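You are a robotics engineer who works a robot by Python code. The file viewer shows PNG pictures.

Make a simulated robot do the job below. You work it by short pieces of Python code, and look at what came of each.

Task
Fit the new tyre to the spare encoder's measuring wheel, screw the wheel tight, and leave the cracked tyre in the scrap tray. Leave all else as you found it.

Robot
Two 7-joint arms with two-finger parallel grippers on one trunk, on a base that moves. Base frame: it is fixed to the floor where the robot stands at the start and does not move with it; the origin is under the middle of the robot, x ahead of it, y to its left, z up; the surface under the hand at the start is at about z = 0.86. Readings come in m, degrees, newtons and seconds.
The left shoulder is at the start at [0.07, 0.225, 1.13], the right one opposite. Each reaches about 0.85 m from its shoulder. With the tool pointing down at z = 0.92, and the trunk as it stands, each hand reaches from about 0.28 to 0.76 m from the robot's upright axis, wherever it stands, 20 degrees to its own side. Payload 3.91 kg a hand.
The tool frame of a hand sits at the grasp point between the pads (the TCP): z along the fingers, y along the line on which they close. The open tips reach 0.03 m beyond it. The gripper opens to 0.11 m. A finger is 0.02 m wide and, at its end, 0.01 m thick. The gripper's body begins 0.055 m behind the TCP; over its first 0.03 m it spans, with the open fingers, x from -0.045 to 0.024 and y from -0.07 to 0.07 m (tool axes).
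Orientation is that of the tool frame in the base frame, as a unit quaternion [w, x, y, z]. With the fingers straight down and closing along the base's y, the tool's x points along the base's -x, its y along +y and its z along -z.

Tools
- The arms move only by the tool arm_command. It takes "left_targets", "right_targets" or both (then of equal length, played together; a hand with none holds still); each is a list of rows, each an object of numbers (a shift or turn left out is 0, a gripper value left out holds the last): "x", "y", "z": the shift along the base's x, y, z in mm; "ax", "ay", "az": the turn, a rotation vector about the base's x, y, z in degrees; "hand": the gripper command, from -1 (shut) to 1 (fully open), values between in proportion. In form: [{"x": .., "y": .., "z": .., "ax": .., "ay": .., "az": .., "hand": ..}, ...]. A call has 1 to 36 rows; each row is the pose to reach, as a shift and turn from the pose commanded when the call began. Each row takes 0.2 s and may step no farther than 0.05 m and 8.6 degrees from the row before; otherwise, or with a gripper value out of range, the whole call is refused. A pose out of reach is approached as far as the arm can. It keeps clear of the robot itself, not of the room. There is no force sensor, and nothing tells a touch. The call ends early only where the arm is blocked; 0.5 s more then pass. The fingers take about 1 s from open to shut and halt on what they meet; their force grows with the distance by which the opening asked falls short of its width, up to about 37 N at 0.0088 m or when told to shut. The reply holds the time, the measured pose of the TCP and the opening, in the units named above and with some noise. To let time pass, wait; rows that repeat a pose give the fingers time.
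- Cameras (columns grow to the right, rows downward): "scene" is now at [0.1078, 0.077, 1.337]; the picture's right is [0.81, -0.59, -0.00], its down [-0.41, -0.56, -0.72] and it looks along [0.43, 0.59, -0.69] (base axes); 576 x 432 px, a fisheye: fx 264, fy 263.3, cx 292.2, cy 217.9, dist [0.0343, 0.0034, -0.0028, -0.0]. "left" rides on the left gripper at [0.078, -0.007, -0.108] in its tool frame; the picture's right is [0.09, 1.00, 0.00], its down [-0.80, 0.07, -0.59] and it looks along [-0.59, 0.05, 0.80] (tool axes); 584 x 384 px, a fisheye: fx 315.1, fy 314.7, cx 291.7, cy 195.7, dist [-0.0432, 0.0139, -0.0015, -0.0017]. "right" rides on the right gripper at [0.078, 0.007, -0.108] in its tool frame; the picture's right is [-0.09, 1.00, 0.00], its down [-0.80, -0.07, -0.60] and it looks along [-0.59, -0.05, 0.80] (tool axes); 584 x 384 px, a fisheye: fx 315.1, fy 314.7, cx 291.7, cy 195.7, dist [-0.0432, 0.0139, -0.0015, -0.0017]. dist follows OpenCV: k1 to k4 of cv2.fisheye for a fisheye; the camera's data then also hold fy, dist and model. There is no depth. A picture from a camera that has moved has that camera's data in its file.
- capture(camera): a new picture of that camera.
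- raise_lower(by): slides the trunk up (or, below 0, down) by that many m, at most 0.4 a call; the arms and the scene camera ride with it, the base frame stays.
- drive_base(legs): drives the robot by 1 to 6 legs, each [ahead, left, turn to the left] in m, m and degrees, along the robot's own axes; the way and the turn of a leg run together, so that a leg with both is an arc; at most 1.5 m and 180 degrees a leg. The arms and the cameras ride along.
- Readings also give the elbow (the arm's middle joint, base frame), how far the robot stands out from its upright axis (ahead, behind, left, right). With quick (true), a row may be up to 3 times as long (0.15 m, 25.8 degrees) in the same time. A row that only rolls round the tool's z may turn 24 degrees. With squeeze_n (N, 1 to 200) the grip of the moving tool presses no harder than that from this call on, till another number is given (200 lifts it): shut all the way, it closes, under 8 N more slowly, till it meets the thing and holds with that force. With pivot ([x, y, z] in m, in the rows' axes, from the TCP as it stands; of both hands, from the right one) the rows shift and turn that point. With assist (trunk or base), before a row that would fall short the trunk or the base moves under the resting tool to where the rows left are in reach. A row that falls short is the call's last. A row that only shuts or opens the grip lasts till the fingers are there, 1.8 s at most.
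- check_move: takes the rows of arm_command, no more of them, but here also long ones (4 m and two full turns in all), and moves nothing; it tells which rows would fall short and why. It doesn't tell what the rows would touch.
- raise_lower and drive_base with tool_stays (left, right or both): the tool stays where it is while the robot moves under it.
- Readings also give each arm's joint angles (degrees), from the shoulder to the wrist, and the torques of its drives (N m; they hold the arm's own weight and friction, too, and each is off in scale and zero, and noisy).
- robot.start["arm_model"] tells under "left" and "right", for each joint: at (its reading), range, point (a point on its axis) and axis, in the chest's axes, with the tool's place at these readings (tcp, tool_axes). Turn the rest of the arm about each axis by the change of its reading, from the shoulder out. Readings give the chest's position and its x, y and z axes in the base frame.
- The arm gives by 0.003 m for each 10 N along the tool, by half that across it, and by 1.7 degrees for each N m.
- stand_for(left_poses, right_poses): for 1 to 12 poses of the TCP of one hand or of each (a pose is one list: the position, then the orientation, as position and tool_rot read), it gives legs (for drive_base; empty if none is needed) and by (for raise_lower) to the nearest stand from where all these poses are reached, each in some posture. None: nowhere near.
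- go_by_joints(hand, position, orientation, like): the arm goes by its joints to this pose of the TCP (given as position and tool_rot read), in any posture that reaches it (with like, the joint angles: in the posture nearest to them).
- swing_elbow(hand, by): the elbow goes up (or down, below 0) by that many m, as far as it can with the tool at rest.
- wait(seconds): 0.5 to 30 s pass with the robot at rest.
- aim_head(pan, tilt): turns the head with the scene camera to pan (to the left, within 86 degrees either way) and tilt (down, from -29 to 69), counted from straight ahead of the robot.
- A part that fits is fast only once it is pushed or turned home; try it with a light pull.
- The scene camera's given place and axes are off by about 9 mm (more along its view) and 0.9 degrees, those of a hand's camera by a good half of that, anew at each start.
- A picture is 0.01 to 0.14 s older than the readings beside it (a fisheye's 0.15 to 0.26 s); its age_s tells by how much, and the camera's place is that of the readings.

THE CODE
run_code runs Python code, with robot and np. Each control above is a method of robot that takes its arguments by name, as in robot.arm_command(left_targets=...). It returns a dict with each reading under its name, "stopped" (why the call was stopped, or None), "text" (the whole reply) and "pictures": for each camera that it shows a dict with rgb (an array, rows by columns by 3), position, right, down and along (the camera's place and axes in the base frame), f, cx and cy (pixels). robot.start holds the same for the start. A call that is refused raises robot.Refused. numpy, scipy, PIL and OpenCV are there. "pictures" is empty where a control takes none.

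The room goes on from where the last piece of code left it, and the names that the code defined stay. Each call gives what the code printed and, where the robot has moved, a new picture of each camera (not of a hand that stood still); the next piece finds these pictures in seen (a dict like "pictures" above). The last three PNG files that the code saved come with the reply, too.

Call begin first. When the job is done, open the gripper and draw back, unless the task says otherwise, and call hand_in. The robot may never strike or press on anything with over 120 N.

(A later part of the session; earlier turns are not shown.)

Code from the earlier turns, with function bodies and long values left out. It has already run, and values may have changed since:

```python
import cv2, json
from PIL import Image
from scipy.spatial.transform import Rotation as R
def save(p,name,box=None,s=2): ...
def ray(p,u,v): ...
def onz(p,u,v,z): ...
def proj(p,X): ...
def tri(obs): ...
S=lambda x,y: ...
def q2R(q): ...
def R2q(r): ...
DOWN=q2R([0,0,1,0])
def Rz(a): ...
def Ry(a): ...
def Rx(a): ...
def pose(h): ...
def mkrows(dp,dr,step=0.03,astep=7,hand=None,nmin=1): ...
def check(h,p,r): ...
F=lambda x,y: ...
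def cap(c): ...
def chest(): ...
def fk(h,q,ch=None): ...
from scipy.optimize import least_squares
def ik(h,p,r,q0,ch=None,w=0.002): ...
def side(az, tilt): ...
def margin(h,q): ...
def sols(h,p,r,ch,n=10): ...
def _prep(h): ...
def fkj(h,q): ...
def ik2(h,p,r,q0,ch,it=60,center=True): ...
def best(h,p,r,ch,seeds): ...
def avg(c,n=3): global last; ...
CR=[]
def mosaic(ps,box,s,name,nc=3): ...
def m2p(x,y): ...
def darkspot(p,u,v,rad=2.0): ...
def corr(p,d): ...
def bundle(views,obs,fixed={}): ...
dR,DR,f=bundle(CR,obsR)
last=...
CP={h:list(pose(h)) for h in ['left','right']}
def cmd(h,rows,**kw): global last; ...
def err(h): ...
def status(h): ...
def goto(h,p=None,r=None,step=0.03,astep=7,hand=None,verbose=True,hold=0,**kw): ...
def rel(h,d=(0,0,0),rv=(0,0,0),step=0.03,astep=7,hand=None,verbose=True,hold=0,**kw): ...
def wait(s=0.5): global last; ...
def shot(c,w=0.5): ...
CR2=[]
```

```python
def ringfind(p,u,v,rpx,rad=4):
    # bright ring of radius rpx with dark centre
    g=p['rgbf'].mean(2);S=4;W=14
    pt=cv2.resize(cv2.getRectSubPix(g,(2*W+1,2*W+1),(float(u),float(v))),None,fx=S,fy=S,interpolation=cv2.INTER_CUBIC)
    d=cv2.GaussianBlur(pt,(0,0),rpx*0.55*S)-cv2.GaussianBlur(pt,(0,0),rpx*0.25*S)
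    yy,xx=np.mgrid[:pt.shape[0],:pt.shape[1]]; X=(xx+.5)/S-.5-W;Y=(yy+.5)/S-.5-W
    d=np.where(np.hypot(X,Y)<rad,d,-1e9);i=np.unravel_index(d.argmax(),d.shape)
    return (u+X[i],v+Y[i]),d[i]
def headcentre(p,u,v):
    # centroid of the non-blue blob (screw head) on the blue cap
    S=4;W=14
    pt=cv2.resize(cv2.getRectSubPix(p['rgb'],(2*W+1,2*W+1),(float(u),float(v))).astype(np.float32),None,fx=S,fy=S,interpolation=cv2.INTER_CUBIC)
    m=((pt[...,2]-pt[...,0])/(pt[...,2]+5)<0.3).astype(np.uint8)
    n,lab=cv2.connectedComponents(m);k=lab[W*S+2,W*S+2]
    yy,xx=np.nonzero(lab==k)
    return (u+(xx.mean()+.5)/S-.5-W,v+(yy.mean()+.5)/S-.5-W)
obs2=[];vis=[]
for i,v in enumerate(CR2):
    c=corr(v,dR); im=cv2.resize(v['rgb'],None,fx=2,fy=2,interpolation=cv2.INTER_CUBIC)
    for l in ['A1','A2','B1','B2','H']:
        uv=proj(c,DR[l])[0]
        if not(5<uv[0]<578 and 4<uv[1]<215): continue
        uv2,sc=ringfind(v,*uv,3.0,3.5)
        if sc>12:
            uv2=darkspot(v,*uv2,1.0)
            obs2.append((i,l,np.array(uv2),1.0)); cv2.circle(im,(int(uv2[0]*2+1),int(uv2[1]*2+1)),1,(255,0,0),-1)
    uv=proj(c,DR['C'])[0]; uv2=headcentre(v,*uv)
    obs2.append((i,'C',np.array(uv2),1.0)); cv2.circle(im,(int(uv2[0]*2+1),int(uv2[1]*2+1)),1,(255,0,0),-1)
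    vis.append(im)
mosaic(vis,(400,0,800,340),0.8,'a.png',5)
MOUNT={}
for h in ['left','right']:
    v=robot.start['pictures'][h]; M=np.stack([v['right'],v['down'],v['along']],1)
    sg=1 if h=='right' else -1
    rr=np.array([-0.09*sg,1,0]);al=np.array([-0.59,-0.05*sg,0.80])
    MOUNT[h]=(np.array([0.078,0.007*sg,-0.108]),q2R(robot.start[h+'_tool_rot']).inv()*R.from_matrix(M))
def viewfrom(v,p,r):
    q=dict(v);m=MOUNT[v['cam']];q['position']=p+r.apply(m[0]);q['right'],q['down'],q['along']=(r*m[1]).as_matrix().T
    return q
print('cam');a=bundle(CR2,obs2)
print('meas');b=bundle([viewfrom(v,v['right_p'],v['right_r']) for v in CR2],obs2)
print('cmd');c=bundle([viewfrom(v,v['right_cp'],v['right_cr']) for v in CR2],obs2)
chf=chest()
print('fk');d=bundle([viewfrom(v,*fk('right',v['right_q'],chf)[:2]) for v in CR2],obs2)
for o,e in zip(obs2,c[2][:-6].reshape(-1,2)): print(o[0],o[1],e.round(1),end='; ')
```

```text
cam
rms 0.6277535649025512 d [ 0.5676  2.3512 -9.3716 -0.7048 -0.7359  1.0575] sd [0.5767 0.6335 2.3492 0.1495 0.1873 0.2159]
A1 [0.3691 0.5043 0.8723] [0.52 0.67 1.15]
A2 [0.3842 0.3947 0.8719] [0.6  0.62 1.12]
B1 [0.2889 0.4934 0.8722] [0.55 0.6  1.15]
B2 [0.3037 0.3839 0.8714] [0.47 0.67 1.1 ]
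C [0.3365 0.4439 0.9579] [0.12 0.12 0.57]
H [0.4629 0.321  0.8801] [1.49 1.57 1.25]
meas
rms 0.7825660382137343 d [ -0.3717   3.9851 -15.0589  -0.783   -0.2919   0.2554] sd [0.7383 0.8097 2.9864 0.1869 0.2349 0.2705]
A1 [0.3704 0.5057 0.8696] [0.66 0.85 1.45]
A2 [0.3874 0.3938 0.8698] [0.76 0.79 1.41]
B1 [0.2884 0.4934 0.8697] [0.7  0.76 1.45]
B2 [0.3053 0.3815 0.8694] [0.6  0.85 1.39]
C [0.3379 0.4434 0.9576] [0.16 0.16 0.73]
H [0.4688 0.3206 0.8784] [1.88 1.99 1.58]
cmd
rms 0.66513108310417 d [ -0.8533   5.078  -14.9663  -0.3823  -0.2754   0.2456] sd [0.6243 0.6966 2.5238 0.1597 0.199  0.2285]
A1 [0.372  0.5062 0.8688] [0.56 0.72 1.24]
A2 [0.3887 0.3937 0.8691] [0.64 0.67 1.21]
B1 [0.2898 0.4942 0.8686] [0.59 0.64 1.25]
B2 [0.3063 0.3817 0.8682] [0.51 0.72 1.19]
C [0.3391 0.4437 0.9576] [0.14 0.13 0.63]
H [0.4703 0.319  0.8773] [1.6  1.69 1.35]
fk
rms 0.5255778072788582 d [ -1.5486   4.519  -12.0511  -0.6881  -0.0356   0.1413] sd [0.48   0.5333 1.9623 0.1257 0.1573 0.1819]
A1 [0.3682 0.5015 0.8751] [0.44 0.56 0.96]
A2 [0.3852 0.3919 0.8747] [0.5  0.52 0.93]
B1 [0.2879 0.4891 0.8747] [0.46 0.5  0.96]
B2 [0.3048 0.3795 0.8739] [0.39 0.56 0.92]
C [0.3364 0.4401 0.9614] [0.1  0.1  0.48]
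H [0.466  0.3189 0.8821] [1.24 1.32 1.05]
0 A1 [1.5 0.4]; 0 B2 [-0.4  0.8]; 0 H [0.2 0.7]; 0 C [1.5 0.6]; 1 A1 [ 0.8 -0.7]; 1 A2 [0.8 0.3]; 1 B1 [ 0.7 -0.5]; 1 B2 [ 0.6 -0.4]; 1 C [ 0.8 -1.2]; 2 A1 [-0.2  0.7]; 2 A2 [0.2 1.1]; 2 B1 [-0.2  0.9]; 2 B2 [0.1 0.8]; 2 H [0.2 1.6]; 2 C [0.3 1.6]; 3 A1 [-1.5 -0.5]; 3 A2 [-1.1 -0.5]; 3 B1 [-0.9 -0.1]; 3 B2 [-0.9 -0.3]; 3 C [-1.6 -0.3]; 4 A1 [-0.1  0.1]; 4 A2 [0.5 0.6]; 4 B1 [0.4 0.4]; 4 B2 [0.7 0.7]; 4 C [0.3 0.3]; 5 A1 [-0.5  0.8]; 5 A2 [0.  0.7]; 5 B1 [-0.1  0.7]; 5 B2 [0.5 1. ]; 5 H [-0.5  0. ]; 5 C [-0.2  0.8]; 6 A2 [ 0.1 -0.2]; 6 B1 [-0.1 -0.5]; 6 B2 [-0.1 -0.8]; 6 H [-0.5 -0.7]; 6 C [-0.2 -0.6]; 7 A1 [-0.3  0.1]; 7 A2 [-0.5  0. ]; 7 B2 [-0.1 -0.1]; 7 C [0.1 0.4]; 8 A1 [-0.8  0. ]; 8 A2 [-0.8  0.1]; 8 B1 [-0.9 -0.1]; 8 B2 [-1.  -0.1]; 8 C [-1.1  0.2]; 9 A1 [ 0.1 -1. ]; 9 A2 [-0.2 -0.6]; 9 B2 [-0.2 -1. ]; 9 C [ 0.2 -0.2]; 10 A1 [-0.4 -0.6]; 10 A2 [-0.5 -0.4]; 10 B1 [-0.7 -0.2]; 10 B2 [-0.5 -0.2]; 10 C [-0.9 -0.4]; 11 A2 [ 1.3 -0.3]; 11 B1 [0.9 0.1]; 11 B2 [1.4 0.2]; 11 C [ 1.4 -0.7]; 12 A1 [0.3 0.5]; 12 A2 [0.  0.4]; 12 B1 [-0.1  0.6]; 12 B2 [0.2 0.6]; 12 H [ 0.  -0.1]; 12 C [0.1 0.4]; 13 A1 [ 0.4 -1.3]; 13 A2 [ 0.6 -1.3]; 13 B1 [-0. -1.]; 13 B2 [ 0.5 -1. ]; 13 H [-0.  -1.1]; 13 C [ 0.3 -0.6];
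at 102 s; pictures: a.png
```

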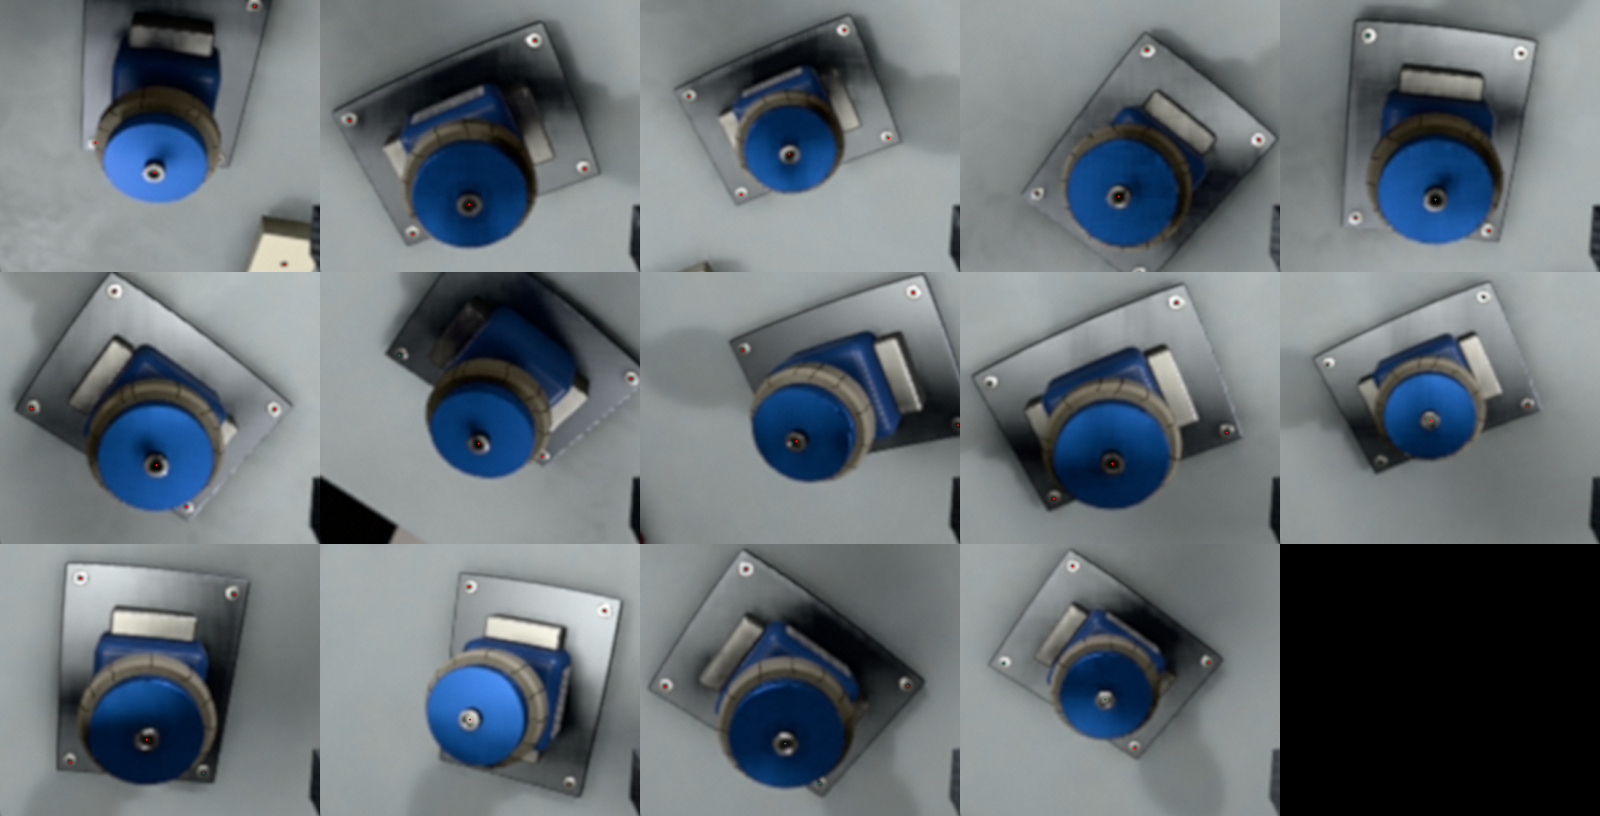

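```python
save(CR2[9],'a.png',(140,100,450,230),5)
def meanpose(v,h):
    m=MOUNT[h]
    M=np.stack([v['right'],v['down'],v['along']],1); r=v[h+'_r']
    pc=v['position']-r.apply(m[0])
    return v[h+'_p'],pc,v[h+'_cp'],fk(h,v[h+'_q'],chf)[0]
A=np.array([meanpose(v,'right') for v in CR2])
for k,n in enumerate(['meas','cam','cmd','fk']):
    for k2 in range(k): print(n,['meas','cam','cmd','fk'][k2],((A[:,k]-A[:,k2])*1e3).mean(0).round(2),((A[:,k]-A[:,k2])*1e3).std(0).round(2))
for v in CR2:
    print((v['right_r']*v['right_cr'].inv()).as_rotvec(degrees=True).round(2),(fk('right',v['right_q'],chf)[1]*v['right_cr'].inv()).as_rotvec(degrees=True).round(2),((fk('right',v['right_q'],chf)[0]-v['right_cp'])*1e3).round(1))
```

```text
cam meas [-1.38  0.46  1.09] [0.73 0.78 0.86]
cmd meas [1.1  0.1  0.23] [0.81 1.   0.8 ]
cmd cam [ 2.49 -0.36 -0.87] [0.66 0.76 0.82]
fk meas [-1.61 -3.63  1.46] [0.57 0.76 0.94]
fk cam [-0.23 -4.09  0.37] [0.63 0.61 0.86]
fk cmd [-2.71 -3.73  1.23] [0.59 0.57 0.77]
[ 0.1   0.26 -0.2 ] [ 0.29  0.18 -0.14] [-1.6 -3.4  1.8]
[-0.22  0.13  0.36] [-0.1   0.09  0.34] [-3.8 -3.2  1.4]
[-0.22  0.13  0.36] [-0.14  0.04  0.24] [-2.6 -3.8  1.2]
[0.06 0.52 0.23] [0.4  0.38 0.04] [-3.2 -4.5  0.7]
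[0.07 0.09 0.52] [ 0.36 -0.06  0.46] [-2.3 -3.7  1.3]
[0.21 0.1  0.41] [ 0.3  -0.15  0.41] [-2.7 -4.4  1.2]
[0.41 0.14 0.04] [ 0.49 -0.05  0.16] [-3.1 -3.4  1.2]
[ 0.2  -0.21  0.02] [ 0.26 -0.44  0.16] [-2.8 -2.6  3.1]
[-0.03 -0.34  0.24] [ 0.09 -0.38  0.28] [-3.3 -3.   1.3]
[-0.03 -0.34  0.24] [ 0.08 -0.41  0.11] [-2.3 -4.3  0.3]
[-0.51  0.08 -0.05] [-0.23 -0.02  0.02] [-2.3 -3.5  0.9]
[-0.15 -0.13 -0.03] [ 0.09 -0.04 -0.07] [-2.4 -4.2  1.6]
[-0.3   0.37  0.31] [-0.22  0.18  0.18] [-2.1 -3.7  1.6]
[-0.3   0.37  0.31] [-0.26  0.14  0.1 ] [-3.7 -4.5 -0.5]
at 102 s; pictures: a.png
```

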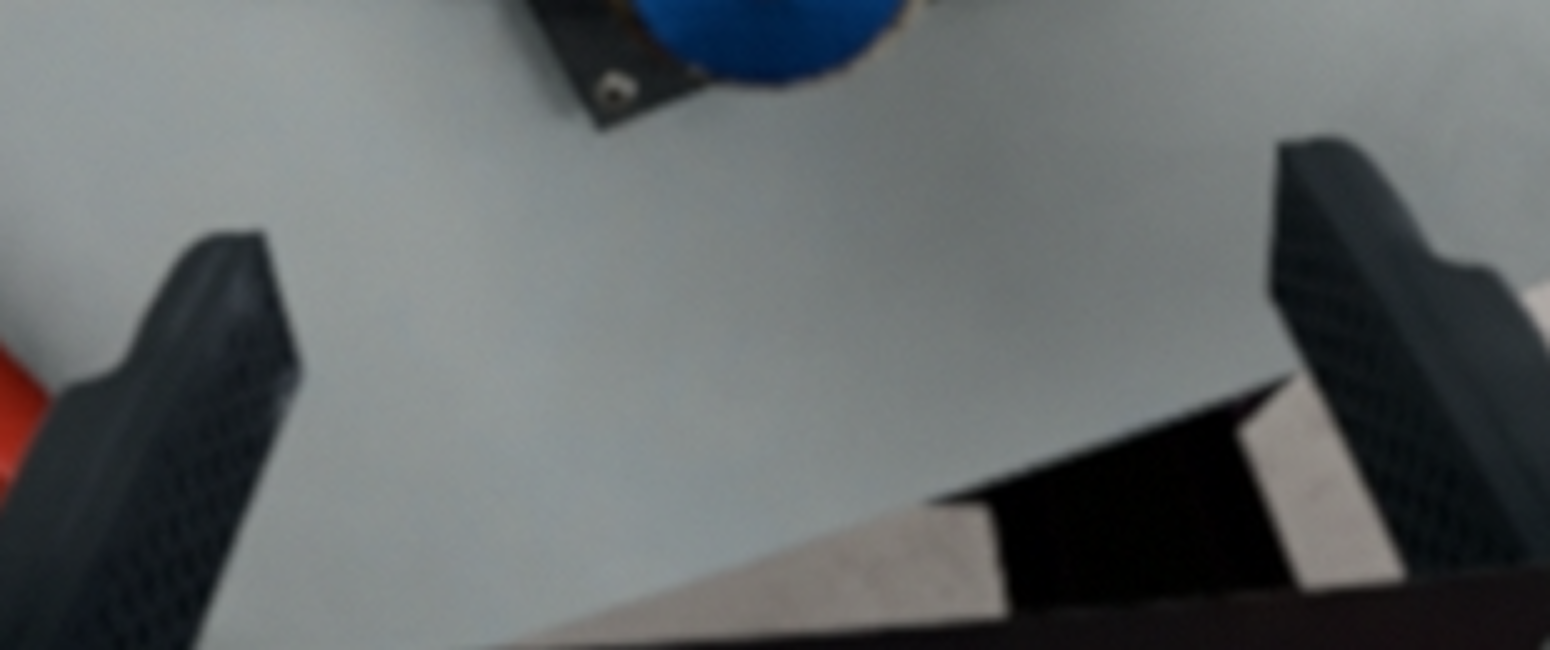

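```python
BIAS={'right':(A[:,2][:,None]-A).mean(0)}
def estpose(v,h):
    a=np.array(meanpose(v,h))+BIAS[h]
    r=R.concatenate([v[h+'_r'],R.from_rotvec([-0.13,0.1,0.03],degrees=True)*fk(h,v[h+'_q'],chf)[1]]).mean() if h=='right' else v[h+'_r']
    return np.average(a,0,weights=[1,1,1.3,1.5]),r
def c5(x,y,ox,oy,s): return np.array([ox+(x+.5)/s-.5,oy+(y+.5)/s-.5])
fingR=[((1,-1),c5(264,232,140,100,5)),((-1,-1),c5(303,372,140,100,5)),((1,1),c5(1278,143,140,100,5)),((-1,1),c5(1269,293,140,100,5))]
def bundle2(views,h,obs,fing,D0,fixed=False):
    labs=[] if fixed else sorted(set(o[1] for o in obs)); n=len(views)
    ps=[estpose(v,h) for v in views]
    byv=[[o for o in obs if o[0]==i] for i in range(n)]
    tv=viewfrom(views[0],np.zeros(3),R.identity())
    def res(x):
        D=dict(D0);D.update(dict(zip(labs,x[8+6*n:].reshape(-1,3)*1e-3)));E=x[8:8+6*n].reshape(n,6);out=[]
        for i in range(n):
            c=corr(viewfrom(views[i],ps[i][0]+E[i,:3]*1e-3,R.from_rotvec(E[i,3:],degrees=True)*ps[i][1]),x[:6])
            if byv[i]: out.append(((proj(c,np.array([D[o[1]] for o in byv[i]]))-np.array([o[2] for o in byv[i]]))/0.3).ravel())
        c=corr(tv,x[:6])
        for (sx,sy),uv in fing: out.append((proj(c,np.array([sx*x[6]*1e-3,sy*0.055,x[7]*1e-3]))[0]-uv)/0.6)
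        out+= [E[:,:3].ravel()/0.4,E[:,3:].ravel()/0.12,x[:3]/5,x[3:6]/0.7,[(x[6]-10)/1.5,(x[7]-30)/1.0]]
        return np.concatenate(out)
    s=least_squares(res,np.r_[np.zeros(6),10,30,np.zeros(6*n),np.ravel([D0[l] for l in labs])*1e3])
    sd=np.sqrt(np.diag(np.linalg.inv(s.jac.T@s.jac)))
    print('chi',np.sum(s.fun**2),'dof',len(s.fun)-len(s.x),'d',s.x[:8],'sd',sd[:8])
    D=dict(zip(labs,s.x[8+6*n:].reshape(-1,3)*1e-3))
    for k,(l,X) in enumerate(D.items()): print(l,X,sd[8+6*n+3*k:11+6*n+3*k].round(2))
    c=corr(tv,s.x[:6])
    for (sx,sy),uv in fing: print((proj(c,np.array([sx*s.x[6]*1e-3,sy*0.055,s.x[7]*1e-3]))[0]-uv).round(2))
    return s.x[:6],D,s
dR0,D0,s0=bundle2(CR2,'right',obs2,[],DR)
dR,DR,s1=bundle2(CR2,'right',obs2,fingR,DR)
```

```text
chi 78.37866605401192 dof 122 d [ -1.0482   3.7274 -12.1881  -0.7122  -0.1373   0.1808  10.      30.    ] sd [0.4855 0.6633 1.7751 0.0996 0.1745 0.2138 1.5    1.    ]
A1 [0.3708 0.5052 0.8716] [0.43 0.55 1.12]
A2 [0.3879 0.3948 0.8712] [0.51 0.49 1.12]
B1 [0.29   0.4928 0.8714] [0.48 0.47 1.13]
B2 [0.307  0.3824 0.8708] [0.4  0.54 1.12]
C [0.339  0.4436 0.9584] [0.14 0.14 0.73]
H [0.4685 0.3221 0.88  ] [1.24 1.18 1.18]
chi 82.87952690465406 dof 130 d [-0.8821  3.4187 -9.7265 -0.6516 -0.238   0.3329  9.3195 29.6675] sd [0.338  0.5088 0.761  0.092  0.1128 0.1255 0.1897 0.6669]
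A1 [0.3706 0.5044 0.8726] [0.27 0.3  0.89]
A2 [0.3872 0.3952 0.8721] [0.29 0.29 0.9 ]
B1 [0.2906 0.4924 0.8723] [0.29 0.28 0.9 ]
B2 [0.3071 0.3832 0.8718] [0.27 0.3  0.9 ]
C [0.3389 0.4436 0.9586] [0.13 0.14 0.59]
H [0.4667 0.323  0.8809] [0.67 0.69 1.01]
[-0.21 -0.14]
[0.11 0.  ]
[-0.12  0.26]
[-0.56  0.07]
at 102 s; pictures: none, as the robot has not moved
```

```python
CAL={'right':dR,'left':np.zeros(6)}
def cv_(v):
    h=v['cam']; return corr(viewfrom(v,*estpose(v,h)),CAL[h])
KV=[]
for yaw,p in [(-290,[0.478,0.272,1.07]),(-230,[0.478,0.272,1.04]),(-170,[0.478,0.272,1.04]),(-110,[0.478,0.272,1.04]),(-80,[0.49,0.23,1.04]),(-20,[0.46,0.272,1.04])]:
    t=check('right',p,Rz(yaw)*DOWN)
    if 'every row' not in t: print(t); continue
    goto('right',p,Rz(yaw)*DOWN); KV.append(shot('right'))
mosaic(KV,(172,0,412,220),2,'a.png')
```

```text
r t 104.3 cmd [0.478 0.272 1.07 ] ypr [70.  0.  0.] err [-0.1  1.2 -0.8] [-0.5 -0.1  0. ] w 0.1099 q [ 123   26 -131   84  -68   31   83]
r t 107.0 cmd [0.478 0.272 1.04 ] ypr [130.   0.   0.] err [-2.6  0.4  0.9] [-0.5 -0.2  0.5] w 0.1099 q [ 119   27 -130   85  -66   27   24]
r t 109.7 cmd [0.478 0.272 1.04 ] ypr [-170.    0.    0.] err [-1.1  0.6 -0.7] [ 0.  -0.2  0.1] w 0.1099 q [ 118   28 -129   85  -67   26  -37]
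r t 112.4 cmd [0.478 0.272 1.04 ] ypr [-110.    0.    0.] err [ 0.1 -0.6  0.1] [ 0.4 -0.2  0. ] w 0.1099 q [ 118   28 -128   85  -67   26  -97]
r t 114.4 cmd [0.49 0.23 1.04] ypr [-80.   0.   0.] err [-0.1 -1.1  0.2] [0.1 0.1 0.3] w 0.1099 q [ 119   31 -132   83  -67   28 -133]
r t 117.1 cmd [0.46  0.272 1.04 ] ypr [-20.   0.   0.] err [-0.8 -0.2 -0.5] [-0.3  0.4 -2.1] w 0.1099 q [ 130   21 -146   93  -49   35 -172]
at 118 s; pictures: scene, right, a.png
```

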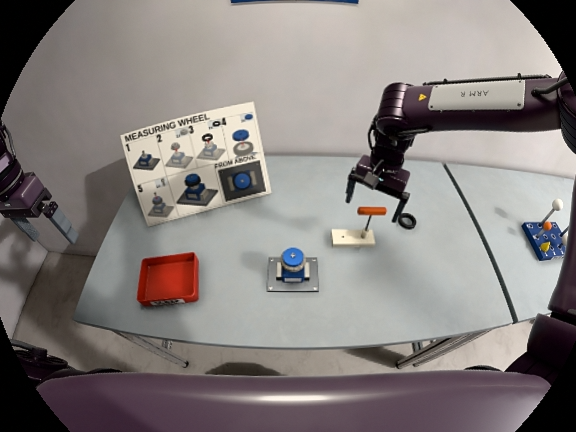

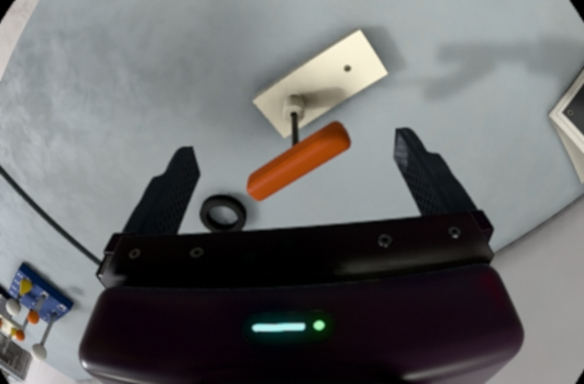

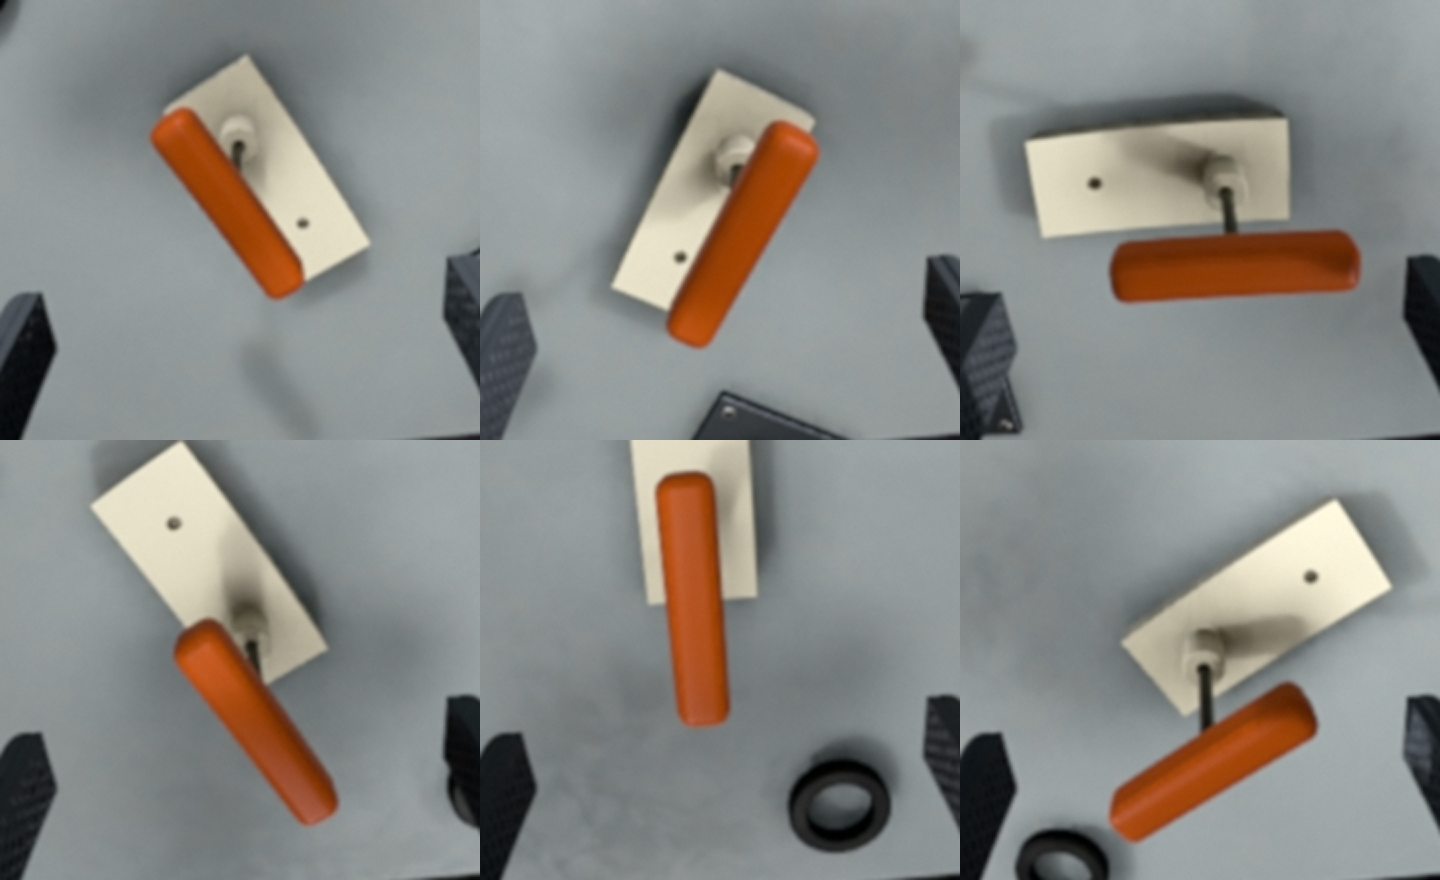

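```python
def rays(p,uv):
    uv=np.asarray(uv,float); x=(uv[:,0]-p['cx'])/p['f']; y=(uv[:,1]-p['cy'])/p['fy']
    td=np.hypot(x,y);k=p['dist'];th=td.copy()
    for i in range(8):
        th-=(th*(1+k[0]*th**2+k[1]*th**4+k[2]*th**6+k[3]*th**8)-td)/(1+3*k[0]*th**2+5*k[1]*th**4+7*k[2]*th**6+9*k[3]*th**8)
    s=np.sin(th)/np.maximum(td,1e-12)
    d=np.outer(x*s,p['right'])+np.outer(y*s,p['down'])+np.outer(np.cos(th),p['along'])
    return np.array(p['position']),d/np.linalg.norm(d,axis=1)[:,None]
def contour(score,thr,seed=None,S=4,n=80):
    up=cv2.resize(score.astype(np.float32),None,fx=S,fy=S,interpolation=cv2.INTER_CUBIC)
    m=(up>thr).astype(np.uint8)
    cs,_=cv2.findContours(m,cv2.RETR_EXTERNAL,cv2.CHAIN_APPROX_NONE)
    if seed is None: c=max(cs,key=cv2.contourArea)
    else: c=max(cs,key=lambda c:cv2.pointPolygonTest(c,(float(seed[0]*S),float(seed[1]*S)),True))
    c=c[:,0].astype(float); c=c[np.linspace(0,len(c)-1,n).astype(int)]
    return (c+.5)/S-.5
def orange(v):
    f=v['rgbf']; return (f[...,0]-f[...,2])-0.45*f[...,1]*1.0
HC=[]
for v in KV:
    c=contour(orange(v),15); HC.append(rays(cv_(v),c))
def boxres(x,HC):
    c=x[:3]*1e-3;Rm=(Rz(x[3])*Rx(x[8])).as_matrix();hs=x[4:7]*1e-3/2;r=x[7]*1e-3;out=[]
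    for o,d in HC:
        t0=(c-o)@d.T; t=t0[:,None]+np.linspace(-0.045,0.045,181)[None]
        X=((o+d[:,None]*t[...,None])-c)@Rm
        q=np.abs(X)-(hs-r); sd=np.linalg.norm(np.maximum(q,0),axis=2)+np.minimum(q.max(2),0)-r
        out.append(sd.min(1)*1e3)
    return np.concatenate(out)
s=least_squares(boxres,[478,272,975,9,16,75,16,4,0],args=(HC,),diff_step=None,x_scale=1,loss='soft_l1',f_scale=0.5)
print(s.x,np.std(s.fun))
HK=s.x
cs=[cv_(v) for v in KV]
print('sleeve top',tri([(cs[0],*m2p(238,146)),(cs[2],*m2p(1225,190)),(cs[3],*m2p(252,645)),(cs[5],*m2p(1204,668))]))
print('hole',tri([(cs[0],*m2p(303,223)),(cs[1],*m2p(680,257)),(cs[2],*m2p(1095,183)),(cs[3],*m2p(174,523)),(cs[5],*m2p(1311,577))]))
print('tyre',tri([(cs[4],*m2p(840,805)),(cs[5],223,213)]))
```

```text
[479.2465 262.5495 986.1015   8.4415  13.906   72.0001  14.708  -23.5369
  -0.0248] 0.34952660644710115
sleeve top (array([0.4772, 0.2624, 0.909 ]), [0.61, 0.16, 0.76, 0.11])
hole (array([0.4681, 0.3208, 0.8812]), [0.83, 0.27, 0.38, 0.6, 0.25])
tyre (array([0.5688, 0.1138, 0.8618]), [0.57, 0.57])
at 118 s; pictures: none, as the robot has not moved
```

```python
s=least_squares(boxres,[479.2,262.5,986,8.4,16,74,16,4,0],args=(HC,),bounds=([400,200,900,-30,8,50,8,0.5,-10],[600,300,1100,30,30,100,30,8,10]))
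print(s.x,np.std(s.fun)); HK=s.x
ch=chest()
for az,tl in [(-80,10),(-80,5),(-70,5),(-90,5)]:
    for back in [0,0.1]:
        r=side(az,tl); p=np.array([0.339,0.4436,0.94])-r.apply([0,0,back])
        b=best('left',p,r,ch,[[62,63,-79,112,-17,36,-119]]); print(az,tl,back,round(b[0]),b[1].round(),b[2][3])
print(last['left_position'],last['left_joint angles'])
```

```text
[479.233  262.4788 986.2175   8.4145  14.7526  73.7374  19.368    4.7385
   0.047 ] 0.3030178753255045
-80 10 0 50 [  57.   47.  -96.   94.   -4.   36. -130.] [0.077  0.842  1.1501]
-80 10 0.1 47 [  59.   61.  -96.   97.   -7.   47. -131.] [0.028  0.8797 1.1835]
-80 5 0 51 [  55.   46.  -96.   92.    1.   41. -129.] [0.0755 0.8375 1.1401]
-80 5 0.1 51 [  56.   58.  -96.   93.   -0.   52. -130.] [0.031  0.874  1.1706]
-70 5 0 46 [  49.   49.  -93.   98.    7.   30. -129.] [0.0524 0.8454 1.1307]
-70 5 0.1 42 [  46.   64.  -90.  102.    5.   41. -130.] [-0.0059  0.884   1.167 ]
-90 5 0 46 [  61.   42. -101.   85.   -3.   52. -129.] [0.1027 0.8238 1.1505]
-90 5 0.1 44 [  64.   51. -103.   82.   -3.   64. -129.] [0.0743 0.8555 1.1767]
[0.1546, 0.8619, 1.2008] [15.0, 138.7, -10.8, 116.9, -73.0, 45.4, 112.1]
at 118 s; pictures: none, as the robot has not moved
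```

```python
rL=side(-80,8)
pH=np.array([0.27,0.62,1.24])
b=best('left',pH,rL,ch,[[59,61,-96,97,-7,47,-131]]); print(b[0],b[1].round(),b[2][3])
last=robot.go_by_joints(hand='left',position=[float(x) for x in pH],orientation=R2q(rL),like=[float(x) for x in b[1]])
CP['left']=[pH.copy(),rL]
print(last['stopped']); status('left'); status('right')
```

```text
23.531033911810155 [  80.   91.  -78.  120.  -15.   60. -101.] [-0.106   0.9076  1.273 ]
None
l t 122.1 cmd [0.27 0.62 1.24] ypr [100.  82.   0.] err [ 0.2  0.9 -0.9] [-0.2 -0.1  0.1] w 0.11 q [  65   92  -63  121  -14   59 -100]
r t 122.1 cmd [0.46  0.272 1.04 ] ypr [-20.   0.   0.] err [-0.9 -0.7 -0.9] [-0.4  0.4 -2.3] w 0.1099 q [ 130   21 -146   93  -49   35 -172]
at 122 s; pictures: scene, left
```

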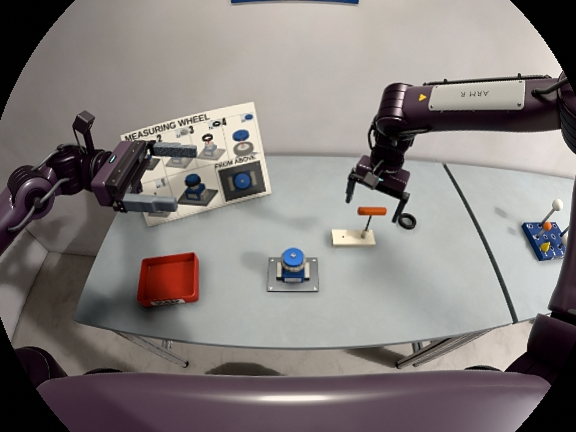

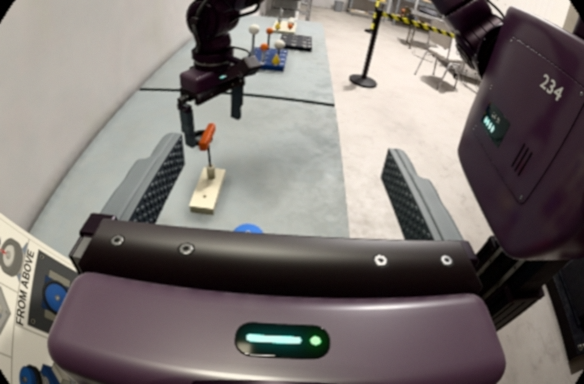

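```python
W=np.array([0.339,0.4436,0.94])
CL=[]
for az,tl,back,dz in [(-80,8,0.10,0.10),(-80,35,0.09,0.02),(-55,25,0.08,0.02),(-55,8,0.08,0.01),(-100,8,0.08,0.01),(-100,25,0.08,0.02),(-80,5,0.13,0.0),(-80,5,0.07,0.0)]:
    r=side(az,tl); p=W-r.apply([0,0,back])+[0,0,dz]
    t=check('left',p,r)
    if 'every row' not in t: print(t); continue
    goto('left',p,r); CL.append(shot('left'))
mosaic(CL,(172,20,412,240),1.6,'a.png',4)
save(CL[-1],'b.png',(212,70,372,230),6)
```

```text
l t 124.1 cmd [0.3218 0.5411 1.0539] ypr [100.  82.   0.] err [-1.4 -2.5 -2. ] [-0.3  0.1  0.1] w 0.11 q [  53   68  -75  109  -17   45 -126]
l t 126.0 cmd [0.3262 0.5162 1.0116] ypr [100.  55.  -0.] err [ 1.2 -0.7 -0.8] [-0.2  0.   0.2] w 0.11 q [  68   61  -81  111  -41   22 -127]
l t 128.2 cmd [0.2974 0.503  0.9938] ypr [125.  65.   0.] err [ 0.9 -0.1 -0.1] [-0.   0.1  0.2] w 0.11 q [  49   71  -82  127   -9   -1 -122]
l t 129.8 cmd [0.2936 0.5085 0.9611] ypr [125.  82.  -0.] err [ 0.8  0.7 -0.5] [-0.1 -0.  -0.1] w 0.11 q [  37   67  -86  116   13   18 -132]
l t 132.1 cmd [0.3528 0.5216 0.9611] ypr [80. 82. -0.] err [ 0.7 -0.   0.7] [-0.2  0.1  0. ] w 0.11 q [  69   43 -100   76  -25   69 -143]
l t 133.6 cmd [0.3516 0.515  0.9938] ypr [80. 65.  0.] err [ 0.5 -0.6 -1.7] [ 0.1 -0.1  0.5] w 0.11 q [  82   47 -104   89  -34   52 -140]
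l t 135.7 cmd [0.3165 0.5711 0.9513] ypr [100.  85.   0.] err [ 0.3 -0.7 -0.5] [-0.2  0.1  0.1] w 0.11 q [  52   62  -91   93   -5   55 -133]
l t 137.1 cmd [0.3269 0.5123 0.9461] ypr [100.  85.   0.] err [ 1.  -1.4  0.2] [-0.   0.2  0.1] w 0.11 q [  52   56  -90   94   -5   48 -132]
at 138 s; pictures: scene, left, a.png, b.png
```

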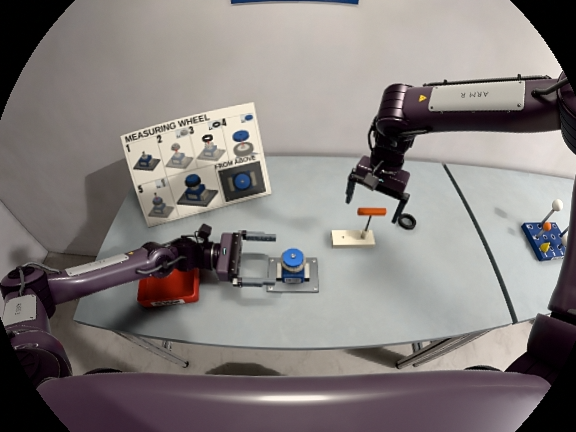

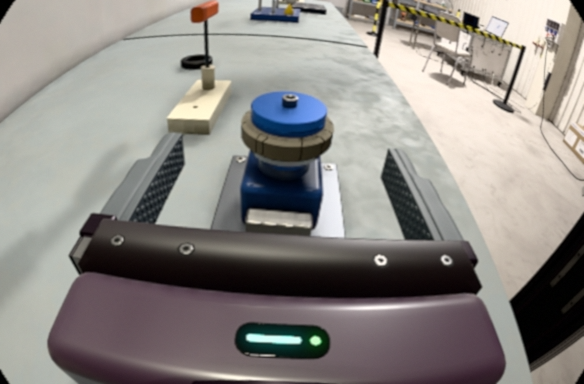

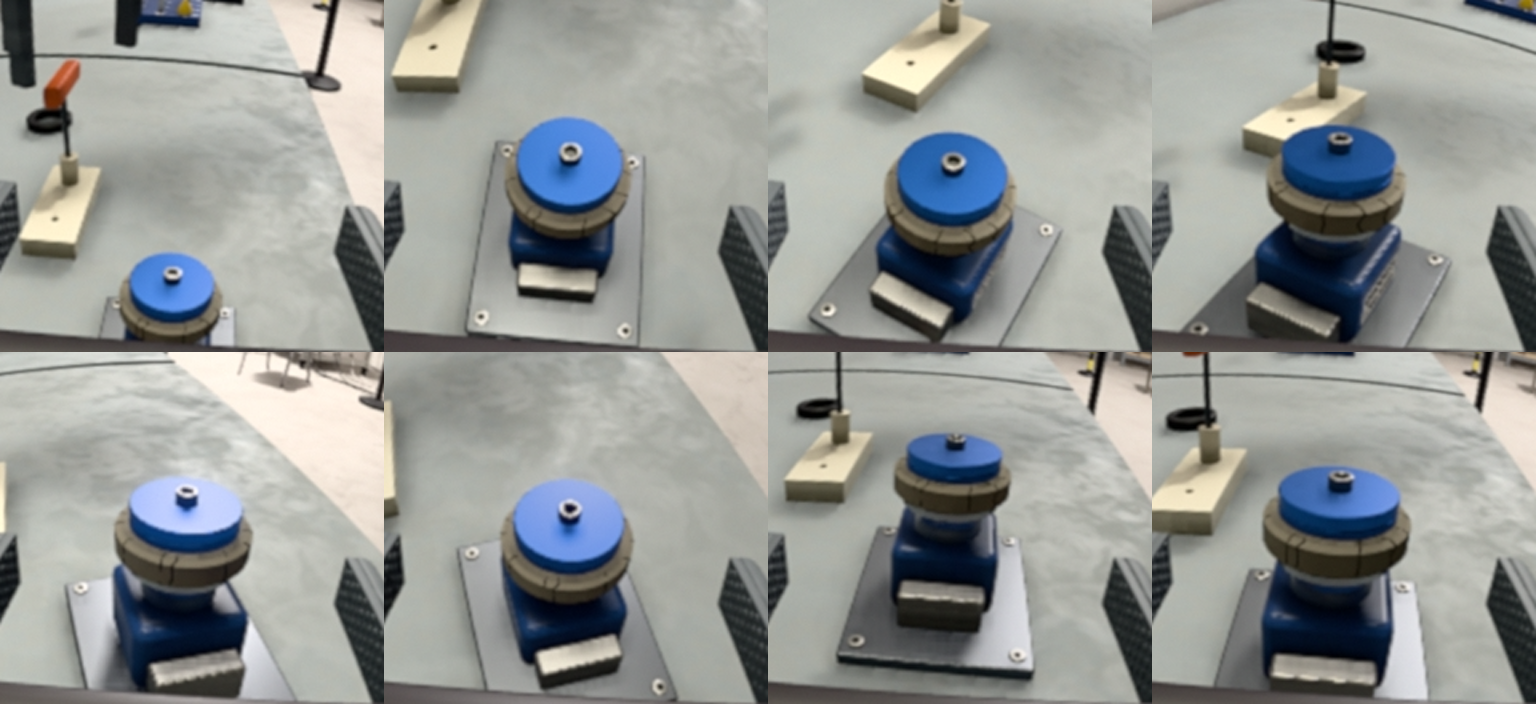

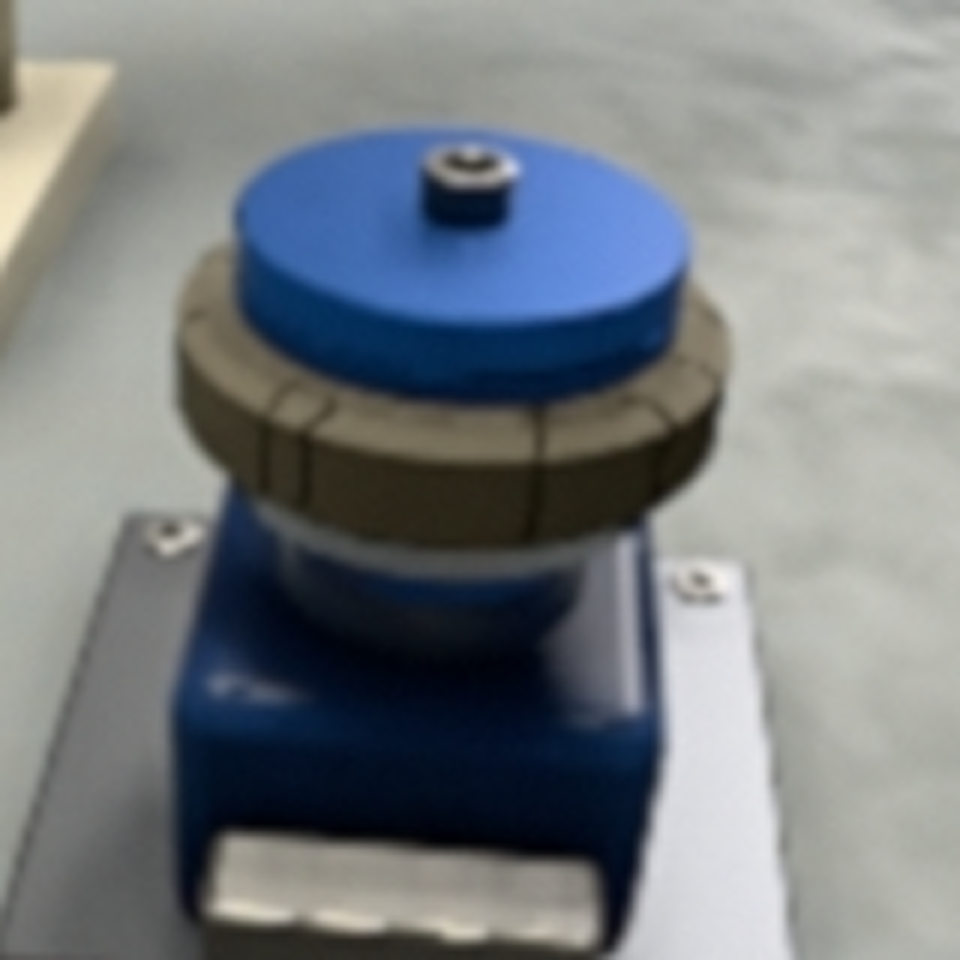

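```python
save(CL[1],'a.png',(140,100,450,230),5)
def m2l(x,y): return np.array([172+((x%384)+0.5)/1.6-0.5,20+((y%352)+0.5)/1.6-0.5])
rawL={0:dict(A2=(116,303),B2=(226,313),H=(55,218)),
1:dict(A2=(506,150),B2=(632,162),A1=(482,317),B1=(625,330),H=(433,47)),
2:dict(B2=(1046,230),A1=(828,311),H=(910,63)),
3:dict(B2=(1436,260),A1=(1200,329),H=(1290,120)),
4:dict(A2=(81,588)),
5:dict(A2=(472,553),B1=(659,686)),
6:dict(A2=(886,531),B2=(1012,540),A1=(856,640),B1=(1017,655),H=(823,466)),
7:dict(A2=(1261,573),B2=(1403,587),H=(1189,491))}
obsL=[]
for i,d in rawL.items():
    for l,xy in d.items(): obsL.append((i,l,np.array(darkspot(CL[i],*m2l(*xy),1.5)),1))
    uv=proj(CL[i],DR['C'])[0]
    g=m2l(*[(173,274),(570,154),(953,163),(1340,141),(186,495),(570,511),(956,441),(1341,481)][i])
    obsL.append((i,'C',np.array(headcentre(CL[i],*g)),1))
AL=np.array([meanpose(v,'left') for v in CL]); BIAS['left']=(AL[:,2][:,None]-AL).mean(0); print(BIAS)
for o in obsL: print(o[0],o[1],(proj(CL[o[0]],DR[o[1]])[0]-o[2]).round(1),end='; ')
```

```text
{'right': array([[ 0.0011,  0.0001,  0.0002],
       [ 0.0025, -0.0004, -0.0009],
       [ 0.    ,  0.    ,  0.    ],
       [ 0.0027,  0.0037, -0.0012]]), 'left': array([[-0.0003,  0.0003,  0.0006],
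       [ 0.0005,  0.001 ,  0.0004],
       [ 0.    ,  0.    ,  0.    ],
       [ 0.0027,  0.0022, -0.0001]])}
0 A2 [-0.9  3.5]; 0 B2 [0.6 2.9]; 0 H [-0.6  1.9]; 0 C [1.  4.6]; 1 A2 [1.3 2. ]; 1 B2 [3.5 2.8]; 1 A1 [1.2 5.5]; 1 B1 [3.4 5.6]; 1 H [0.5 0.3]; 1 C [3.7 3.7]; 2 B2 [4.2 0.6]; 2 A1 [0.1 1.2]; 2 H [ 1.8 -1.9]; 2 C [ 3.8 -1. ]; 3 B2 [3.8 3.4]; 3 A1 [-0.5  4.4]; 3 H [1.1 0.5]; 3 C [3.8 2.2]; 4 A2 [1.3 1.5]; 4 C [5.5 1. ]; 5 A2 [1.2 2.7]; 5 B1 [5.2 5.7]; 5 C [4.4 4.8]; 6 A2 [ 2.1 -0.4]; 6 B2 [2.3 0.4]; 6 A1 [1.5 0.8]; 6 B1 [4.7 1.2]; 6 H [ 0.6 -1.1]; 6 C [2.9 5.1]; 7 A2 [0.9 1.1]; 7 B2 [3.7 1.4]; 7 H [-0.4 -0.6]; 7 C [4.2 0. ];
at 138 s; pictures: a.png
```

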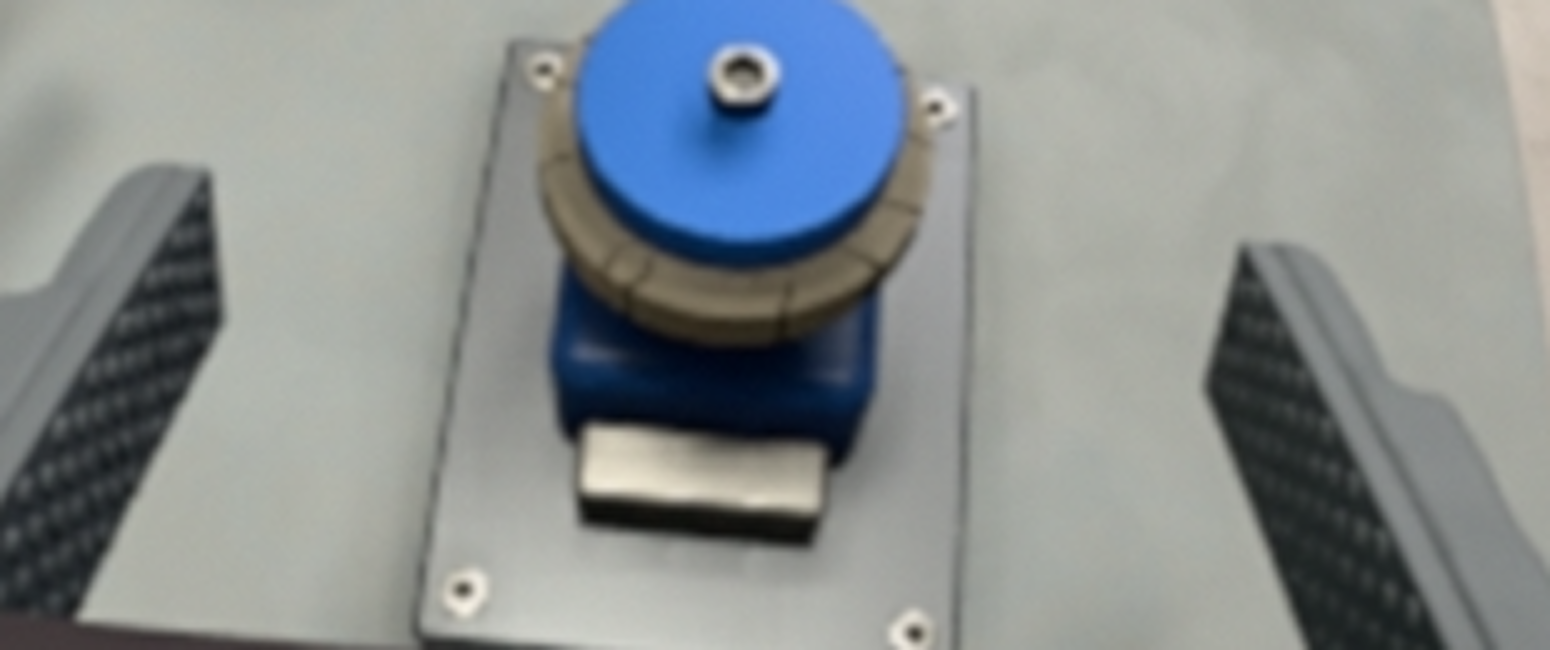

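```python
fingL=[((1,-1),c5(212,168,140,100,5)),((-1,-1),c5(227,321,140,100,5)),((1,1),c5(1242,241,140,100,5)),((-1,1),c5(1203,390,140,100,5))]
obsL2=[o for o in obsL if o[1]!='C']
for i,g in enumerate([(173,272),(570,152),(953,161),(1340,137),(186,491),(570,508),(956,437),(1341,477)]):
    obsL2.append((i,'T',m2l(*g),1))
def bundleL(views,h,obs,fing):
    n=len(views); ps=[estpose(v,h) for v in views]
    byv=[[o for o in obs if o[0]==i] for i in range(n)]
    tv=viewfrom(views[0],np.zeros(3),R.identity())
    def res(x):
        D=dict(DR);D['T']=np.array([DR['C'][0],DR['C'][1],x[9]*1e-3]);E=x[10:].reshape(n,6);out=[]
        for i in range(n):
            c=corr(viewfrom(views[i],ps[i][0]+(E[i,:3]+x[6:9])*1e-3,R.from_rotvec(E[i,3:],degrees=True)*ps[i][1]),x[:6])
            out.append(((proj(c,np.array([D[o[1]] for o in byv[i]]))-np.array([o[2] for o in byv[i]]))/0.4).ravel())
        c=corr(tv,x[:6])
        for (sx,sy),uv in fing: out.append((proj(c,np.array([sx*9.3e-3,sy*0.055,0.0297]))[0]-uv)/0.6)
        out+= [E[:,:3].ravel()/0.5,E[:,3:].ravel()/0.15,x[:3]/5,x[3:6]/0.7,x[6:9]/2]
        return np.concatenate(out)
    s=least_squares(res,np.r_[np.zeros(9),960,np.zeros(6*n)])
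    sd=np.sqrt(np.diag(np.linalg.inv(s.jac.T@s.jac)))
    print('chi',np.sum(s.fun**2),'dof',len(s.fun)-len(s.x),'d',s.x[:10],'sd',sd[:10])
    E=s.x[10:].reshape(n,6)
    cams=[corr(viewfrom(views[i],ps[i][0]+(E[i,:3]+s.x[6:9])*1e-3,R.from_rotvec(E[i,3:],degrees=True)*ps[i][1]),s.x[:6]) for i in range(n)]
    return s.x,cams
xL,camsL=bundleL(CL,'left',obsL2,fingL)
CAL['left']=xL[:6]; OFF={'left':xL[6:9]*1e-3,'right':np.zeros(3)}
def cv_(v):
    h=v['cam']; p,r=estpose(v,h); return corr(viewfrom(v,p+OFF[h],r),CAL[h])
AX=DR['C'][:2].copy()
def circ(c,r,z,n=60):
    a=np.linspace(0,2*np.pi,n,endpoint=False); return np.stack([c[0]+r*np.cos(a),c[1]+r*np.sin(a),np.full(n,z)],1)
def overlay(v,cam,ptsets,box,s,name=None):
    im=cv2.resize(v['rgb'][box[1]:box[3],box[0]:box[2]],None,fx=s,fy=s,interpolation=cv2.INTER_CUBIC)
    cols=[(255,0,0),(0,255,0),(255,255,0),(255,0,255),(0,255,255),(255,128,0),(255,255,255)]
    for k,ps in enumerate(ptsets):
        for uv in proj(cam,ps):
            cv2.circle(im,(int(round((uv[0]-box[0]+.5)*s-.5)),int(round((uv[1]-box[1]+.5)*s-.5))),1,cols[k%7],-1)
    if name: Image.fromarray(im).save(name)
    return im
c=camsL[-1]
def hit_cyl(cam,uv,ctr,r):
    o,d=ray(cam,*uv); oc=o[:2]-ctr; a=d[:2]@d[:2]; b=2*oc@d[:2]; cc=oc@oc-r*r
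    t=(-b-np.sqrt(b*b-4*a*cc))/(2*a); return o+t*d
def lat(cam,uv,ctr):
    o,d=ray(cam,*uv); n=np.array([-d[1],d[0]]);n/=np.linalg.norm(n); t=((ctr-o[:2])@d[:2])/(d[:2]@d[:2]); return (o[:2]-ctr)@n*1e3,o[2]+t*d[2]
B=lambda x,y:c5(x,y,212,70,6)
print('cap',lat(c,B(235,220),AX),lat(c,B(693,250),AX)); print('tyre',lat(c,B(174,345),AX),lat(c,B(733,360),AX)); print('head',lat(c,B(421,170),AX),lat(c,B(519,172),AX))
```

```text
chi 45.76874067020193 dof 73 d [  4.406    1.8236  -6.8679  -0.308   -0.2053   0.1689   1.0174  -0.352
   1.0998 960.3858] sd [0.3209 0.3932 0.4425 0.1225 0.0849 0.0745 0.2787 0.3954 0.5061 0.3011]
cap (np.float64(23.551274719122492), np.float64(0.9537544519472744)) (np.float64(-23.498258778027218), np.float64(0.9550026523562377))
tyre (np.float64(29.714155073526765), np.float64(0.9394425420313853)) (np.float64(-29.496448974873747), np.float64(0.9436010307801208))
head (np.float64(4.929357494520536), np.float64(0.9596221690622453)) (np.float64(-4.951278295346205), np.float64(0.9603891831478379))
at 138 s; pictures: none, as the robot has not moved
```

```python
print('cap top',hit_cyl(c,B(460,321),AX,.0233),'cap low',hit_cyl(c,B(455,402),AX,.0233))
print('tyre edge top',hit_cyl(c,B(450,461),AX,.0293),'tyre edge low',hit_cyl(c,B(440,545),AX,.0293),'flange low',hit_cyl(c,B(435,578),AX,.0233))
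print('head bottom',hit_cyl(c,B(465,228),AX,.0046),'head top',hit_cyl(c,B(467,192),AX,.0046))
sets=[circ(AX,.0233,.955),circ(AX,.0233,.946),circ(AX,.0293,.9435),circ(AX,.0293,.935),circ(AX,.0046,.9604,20)]
i1=overlay(CL[-1],camsL[-1],sets,(212,70,372,200),5); i2=overlay(CL[-2],camsL[-2],sets,(212,50,372,180),5)
Image.fromarray(np.hstack([i1,i2])).save('a.png')
goto('right',[0.46,0.272,1.06],Rz(-60)*DOWN)
goto('right',[0.569,0.114,1.05],Rz(-100)*DOWN)
TV=[]
for yaw in [-100,-190,-280]:
    p=[0.569,0.114,0.96]
    t=check('right',p,Rz(yaw)*DOWN)
    if 'every row' not in t: print(t); continue
    goto('right',p,Rz(yaw)*DOWN); TV.append(shot('right'))
mosaic(TV,(222,40,362,180),3.5,'b.png')
```

```text
cap top [0.335  0.4666 0.9549] cap low [0.3348 0.4665 0.9461]
tyre edge top [0.3338 0.4724 0.9433] tyre edge low [0.334  0.4725 0.9336] flange low [0.3351 0.4666 0.9252]
head bottom [0.3382 0.4481 0.9556] head top [0.3383 0.4482 0.9596]
r t 139.4 cmd [0.46  0.272 1.06 ] ypr [-60.   0.   0.] err [ 0.7 -0.1  0.3] [ 0.2  0.1 -2. ] w 0.1099 q [ 123   29 -130   90  -66   29 -142]
r t 142.0 cmd [0.569 0.114 1.05 ] ypr [-100.    0.    0.] err [ 1.  -0.7 -0.4] [ 0.2  0.1 -2. ] w 0.1099 q [ 113   29 -139   54  -71   38 -136]
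r t 143.5 cmd [0.569 0.114 0.96 ] ypr [-100.    0.    0.] err [ 1.2 -0.4 -0.2] [ 0.2  0.1 -2. ] w 0.1099 q [ 101   30 -132   50  -66   30 -136]
r t 147.6 cmd [0.569 0.114 0.96 ] ypr [170.   0.   0.] err [-1.  -0.6  0.3] [-0.  -0.2 -1.9] w 0.1099 q [  95   33 -114   46  -76   18  -55]
r t 151.2 cmd [0.569 0.114 0.96 ] ypr [80.  0.  0.] err [ 0.6 -0.2 -1.1] [ 0.1  0.1 -2.3] w 0.1099 q [  95   32 -116   45  -76   19   36]
at 152 s; pictures: scene, right, a.png, b.png
```

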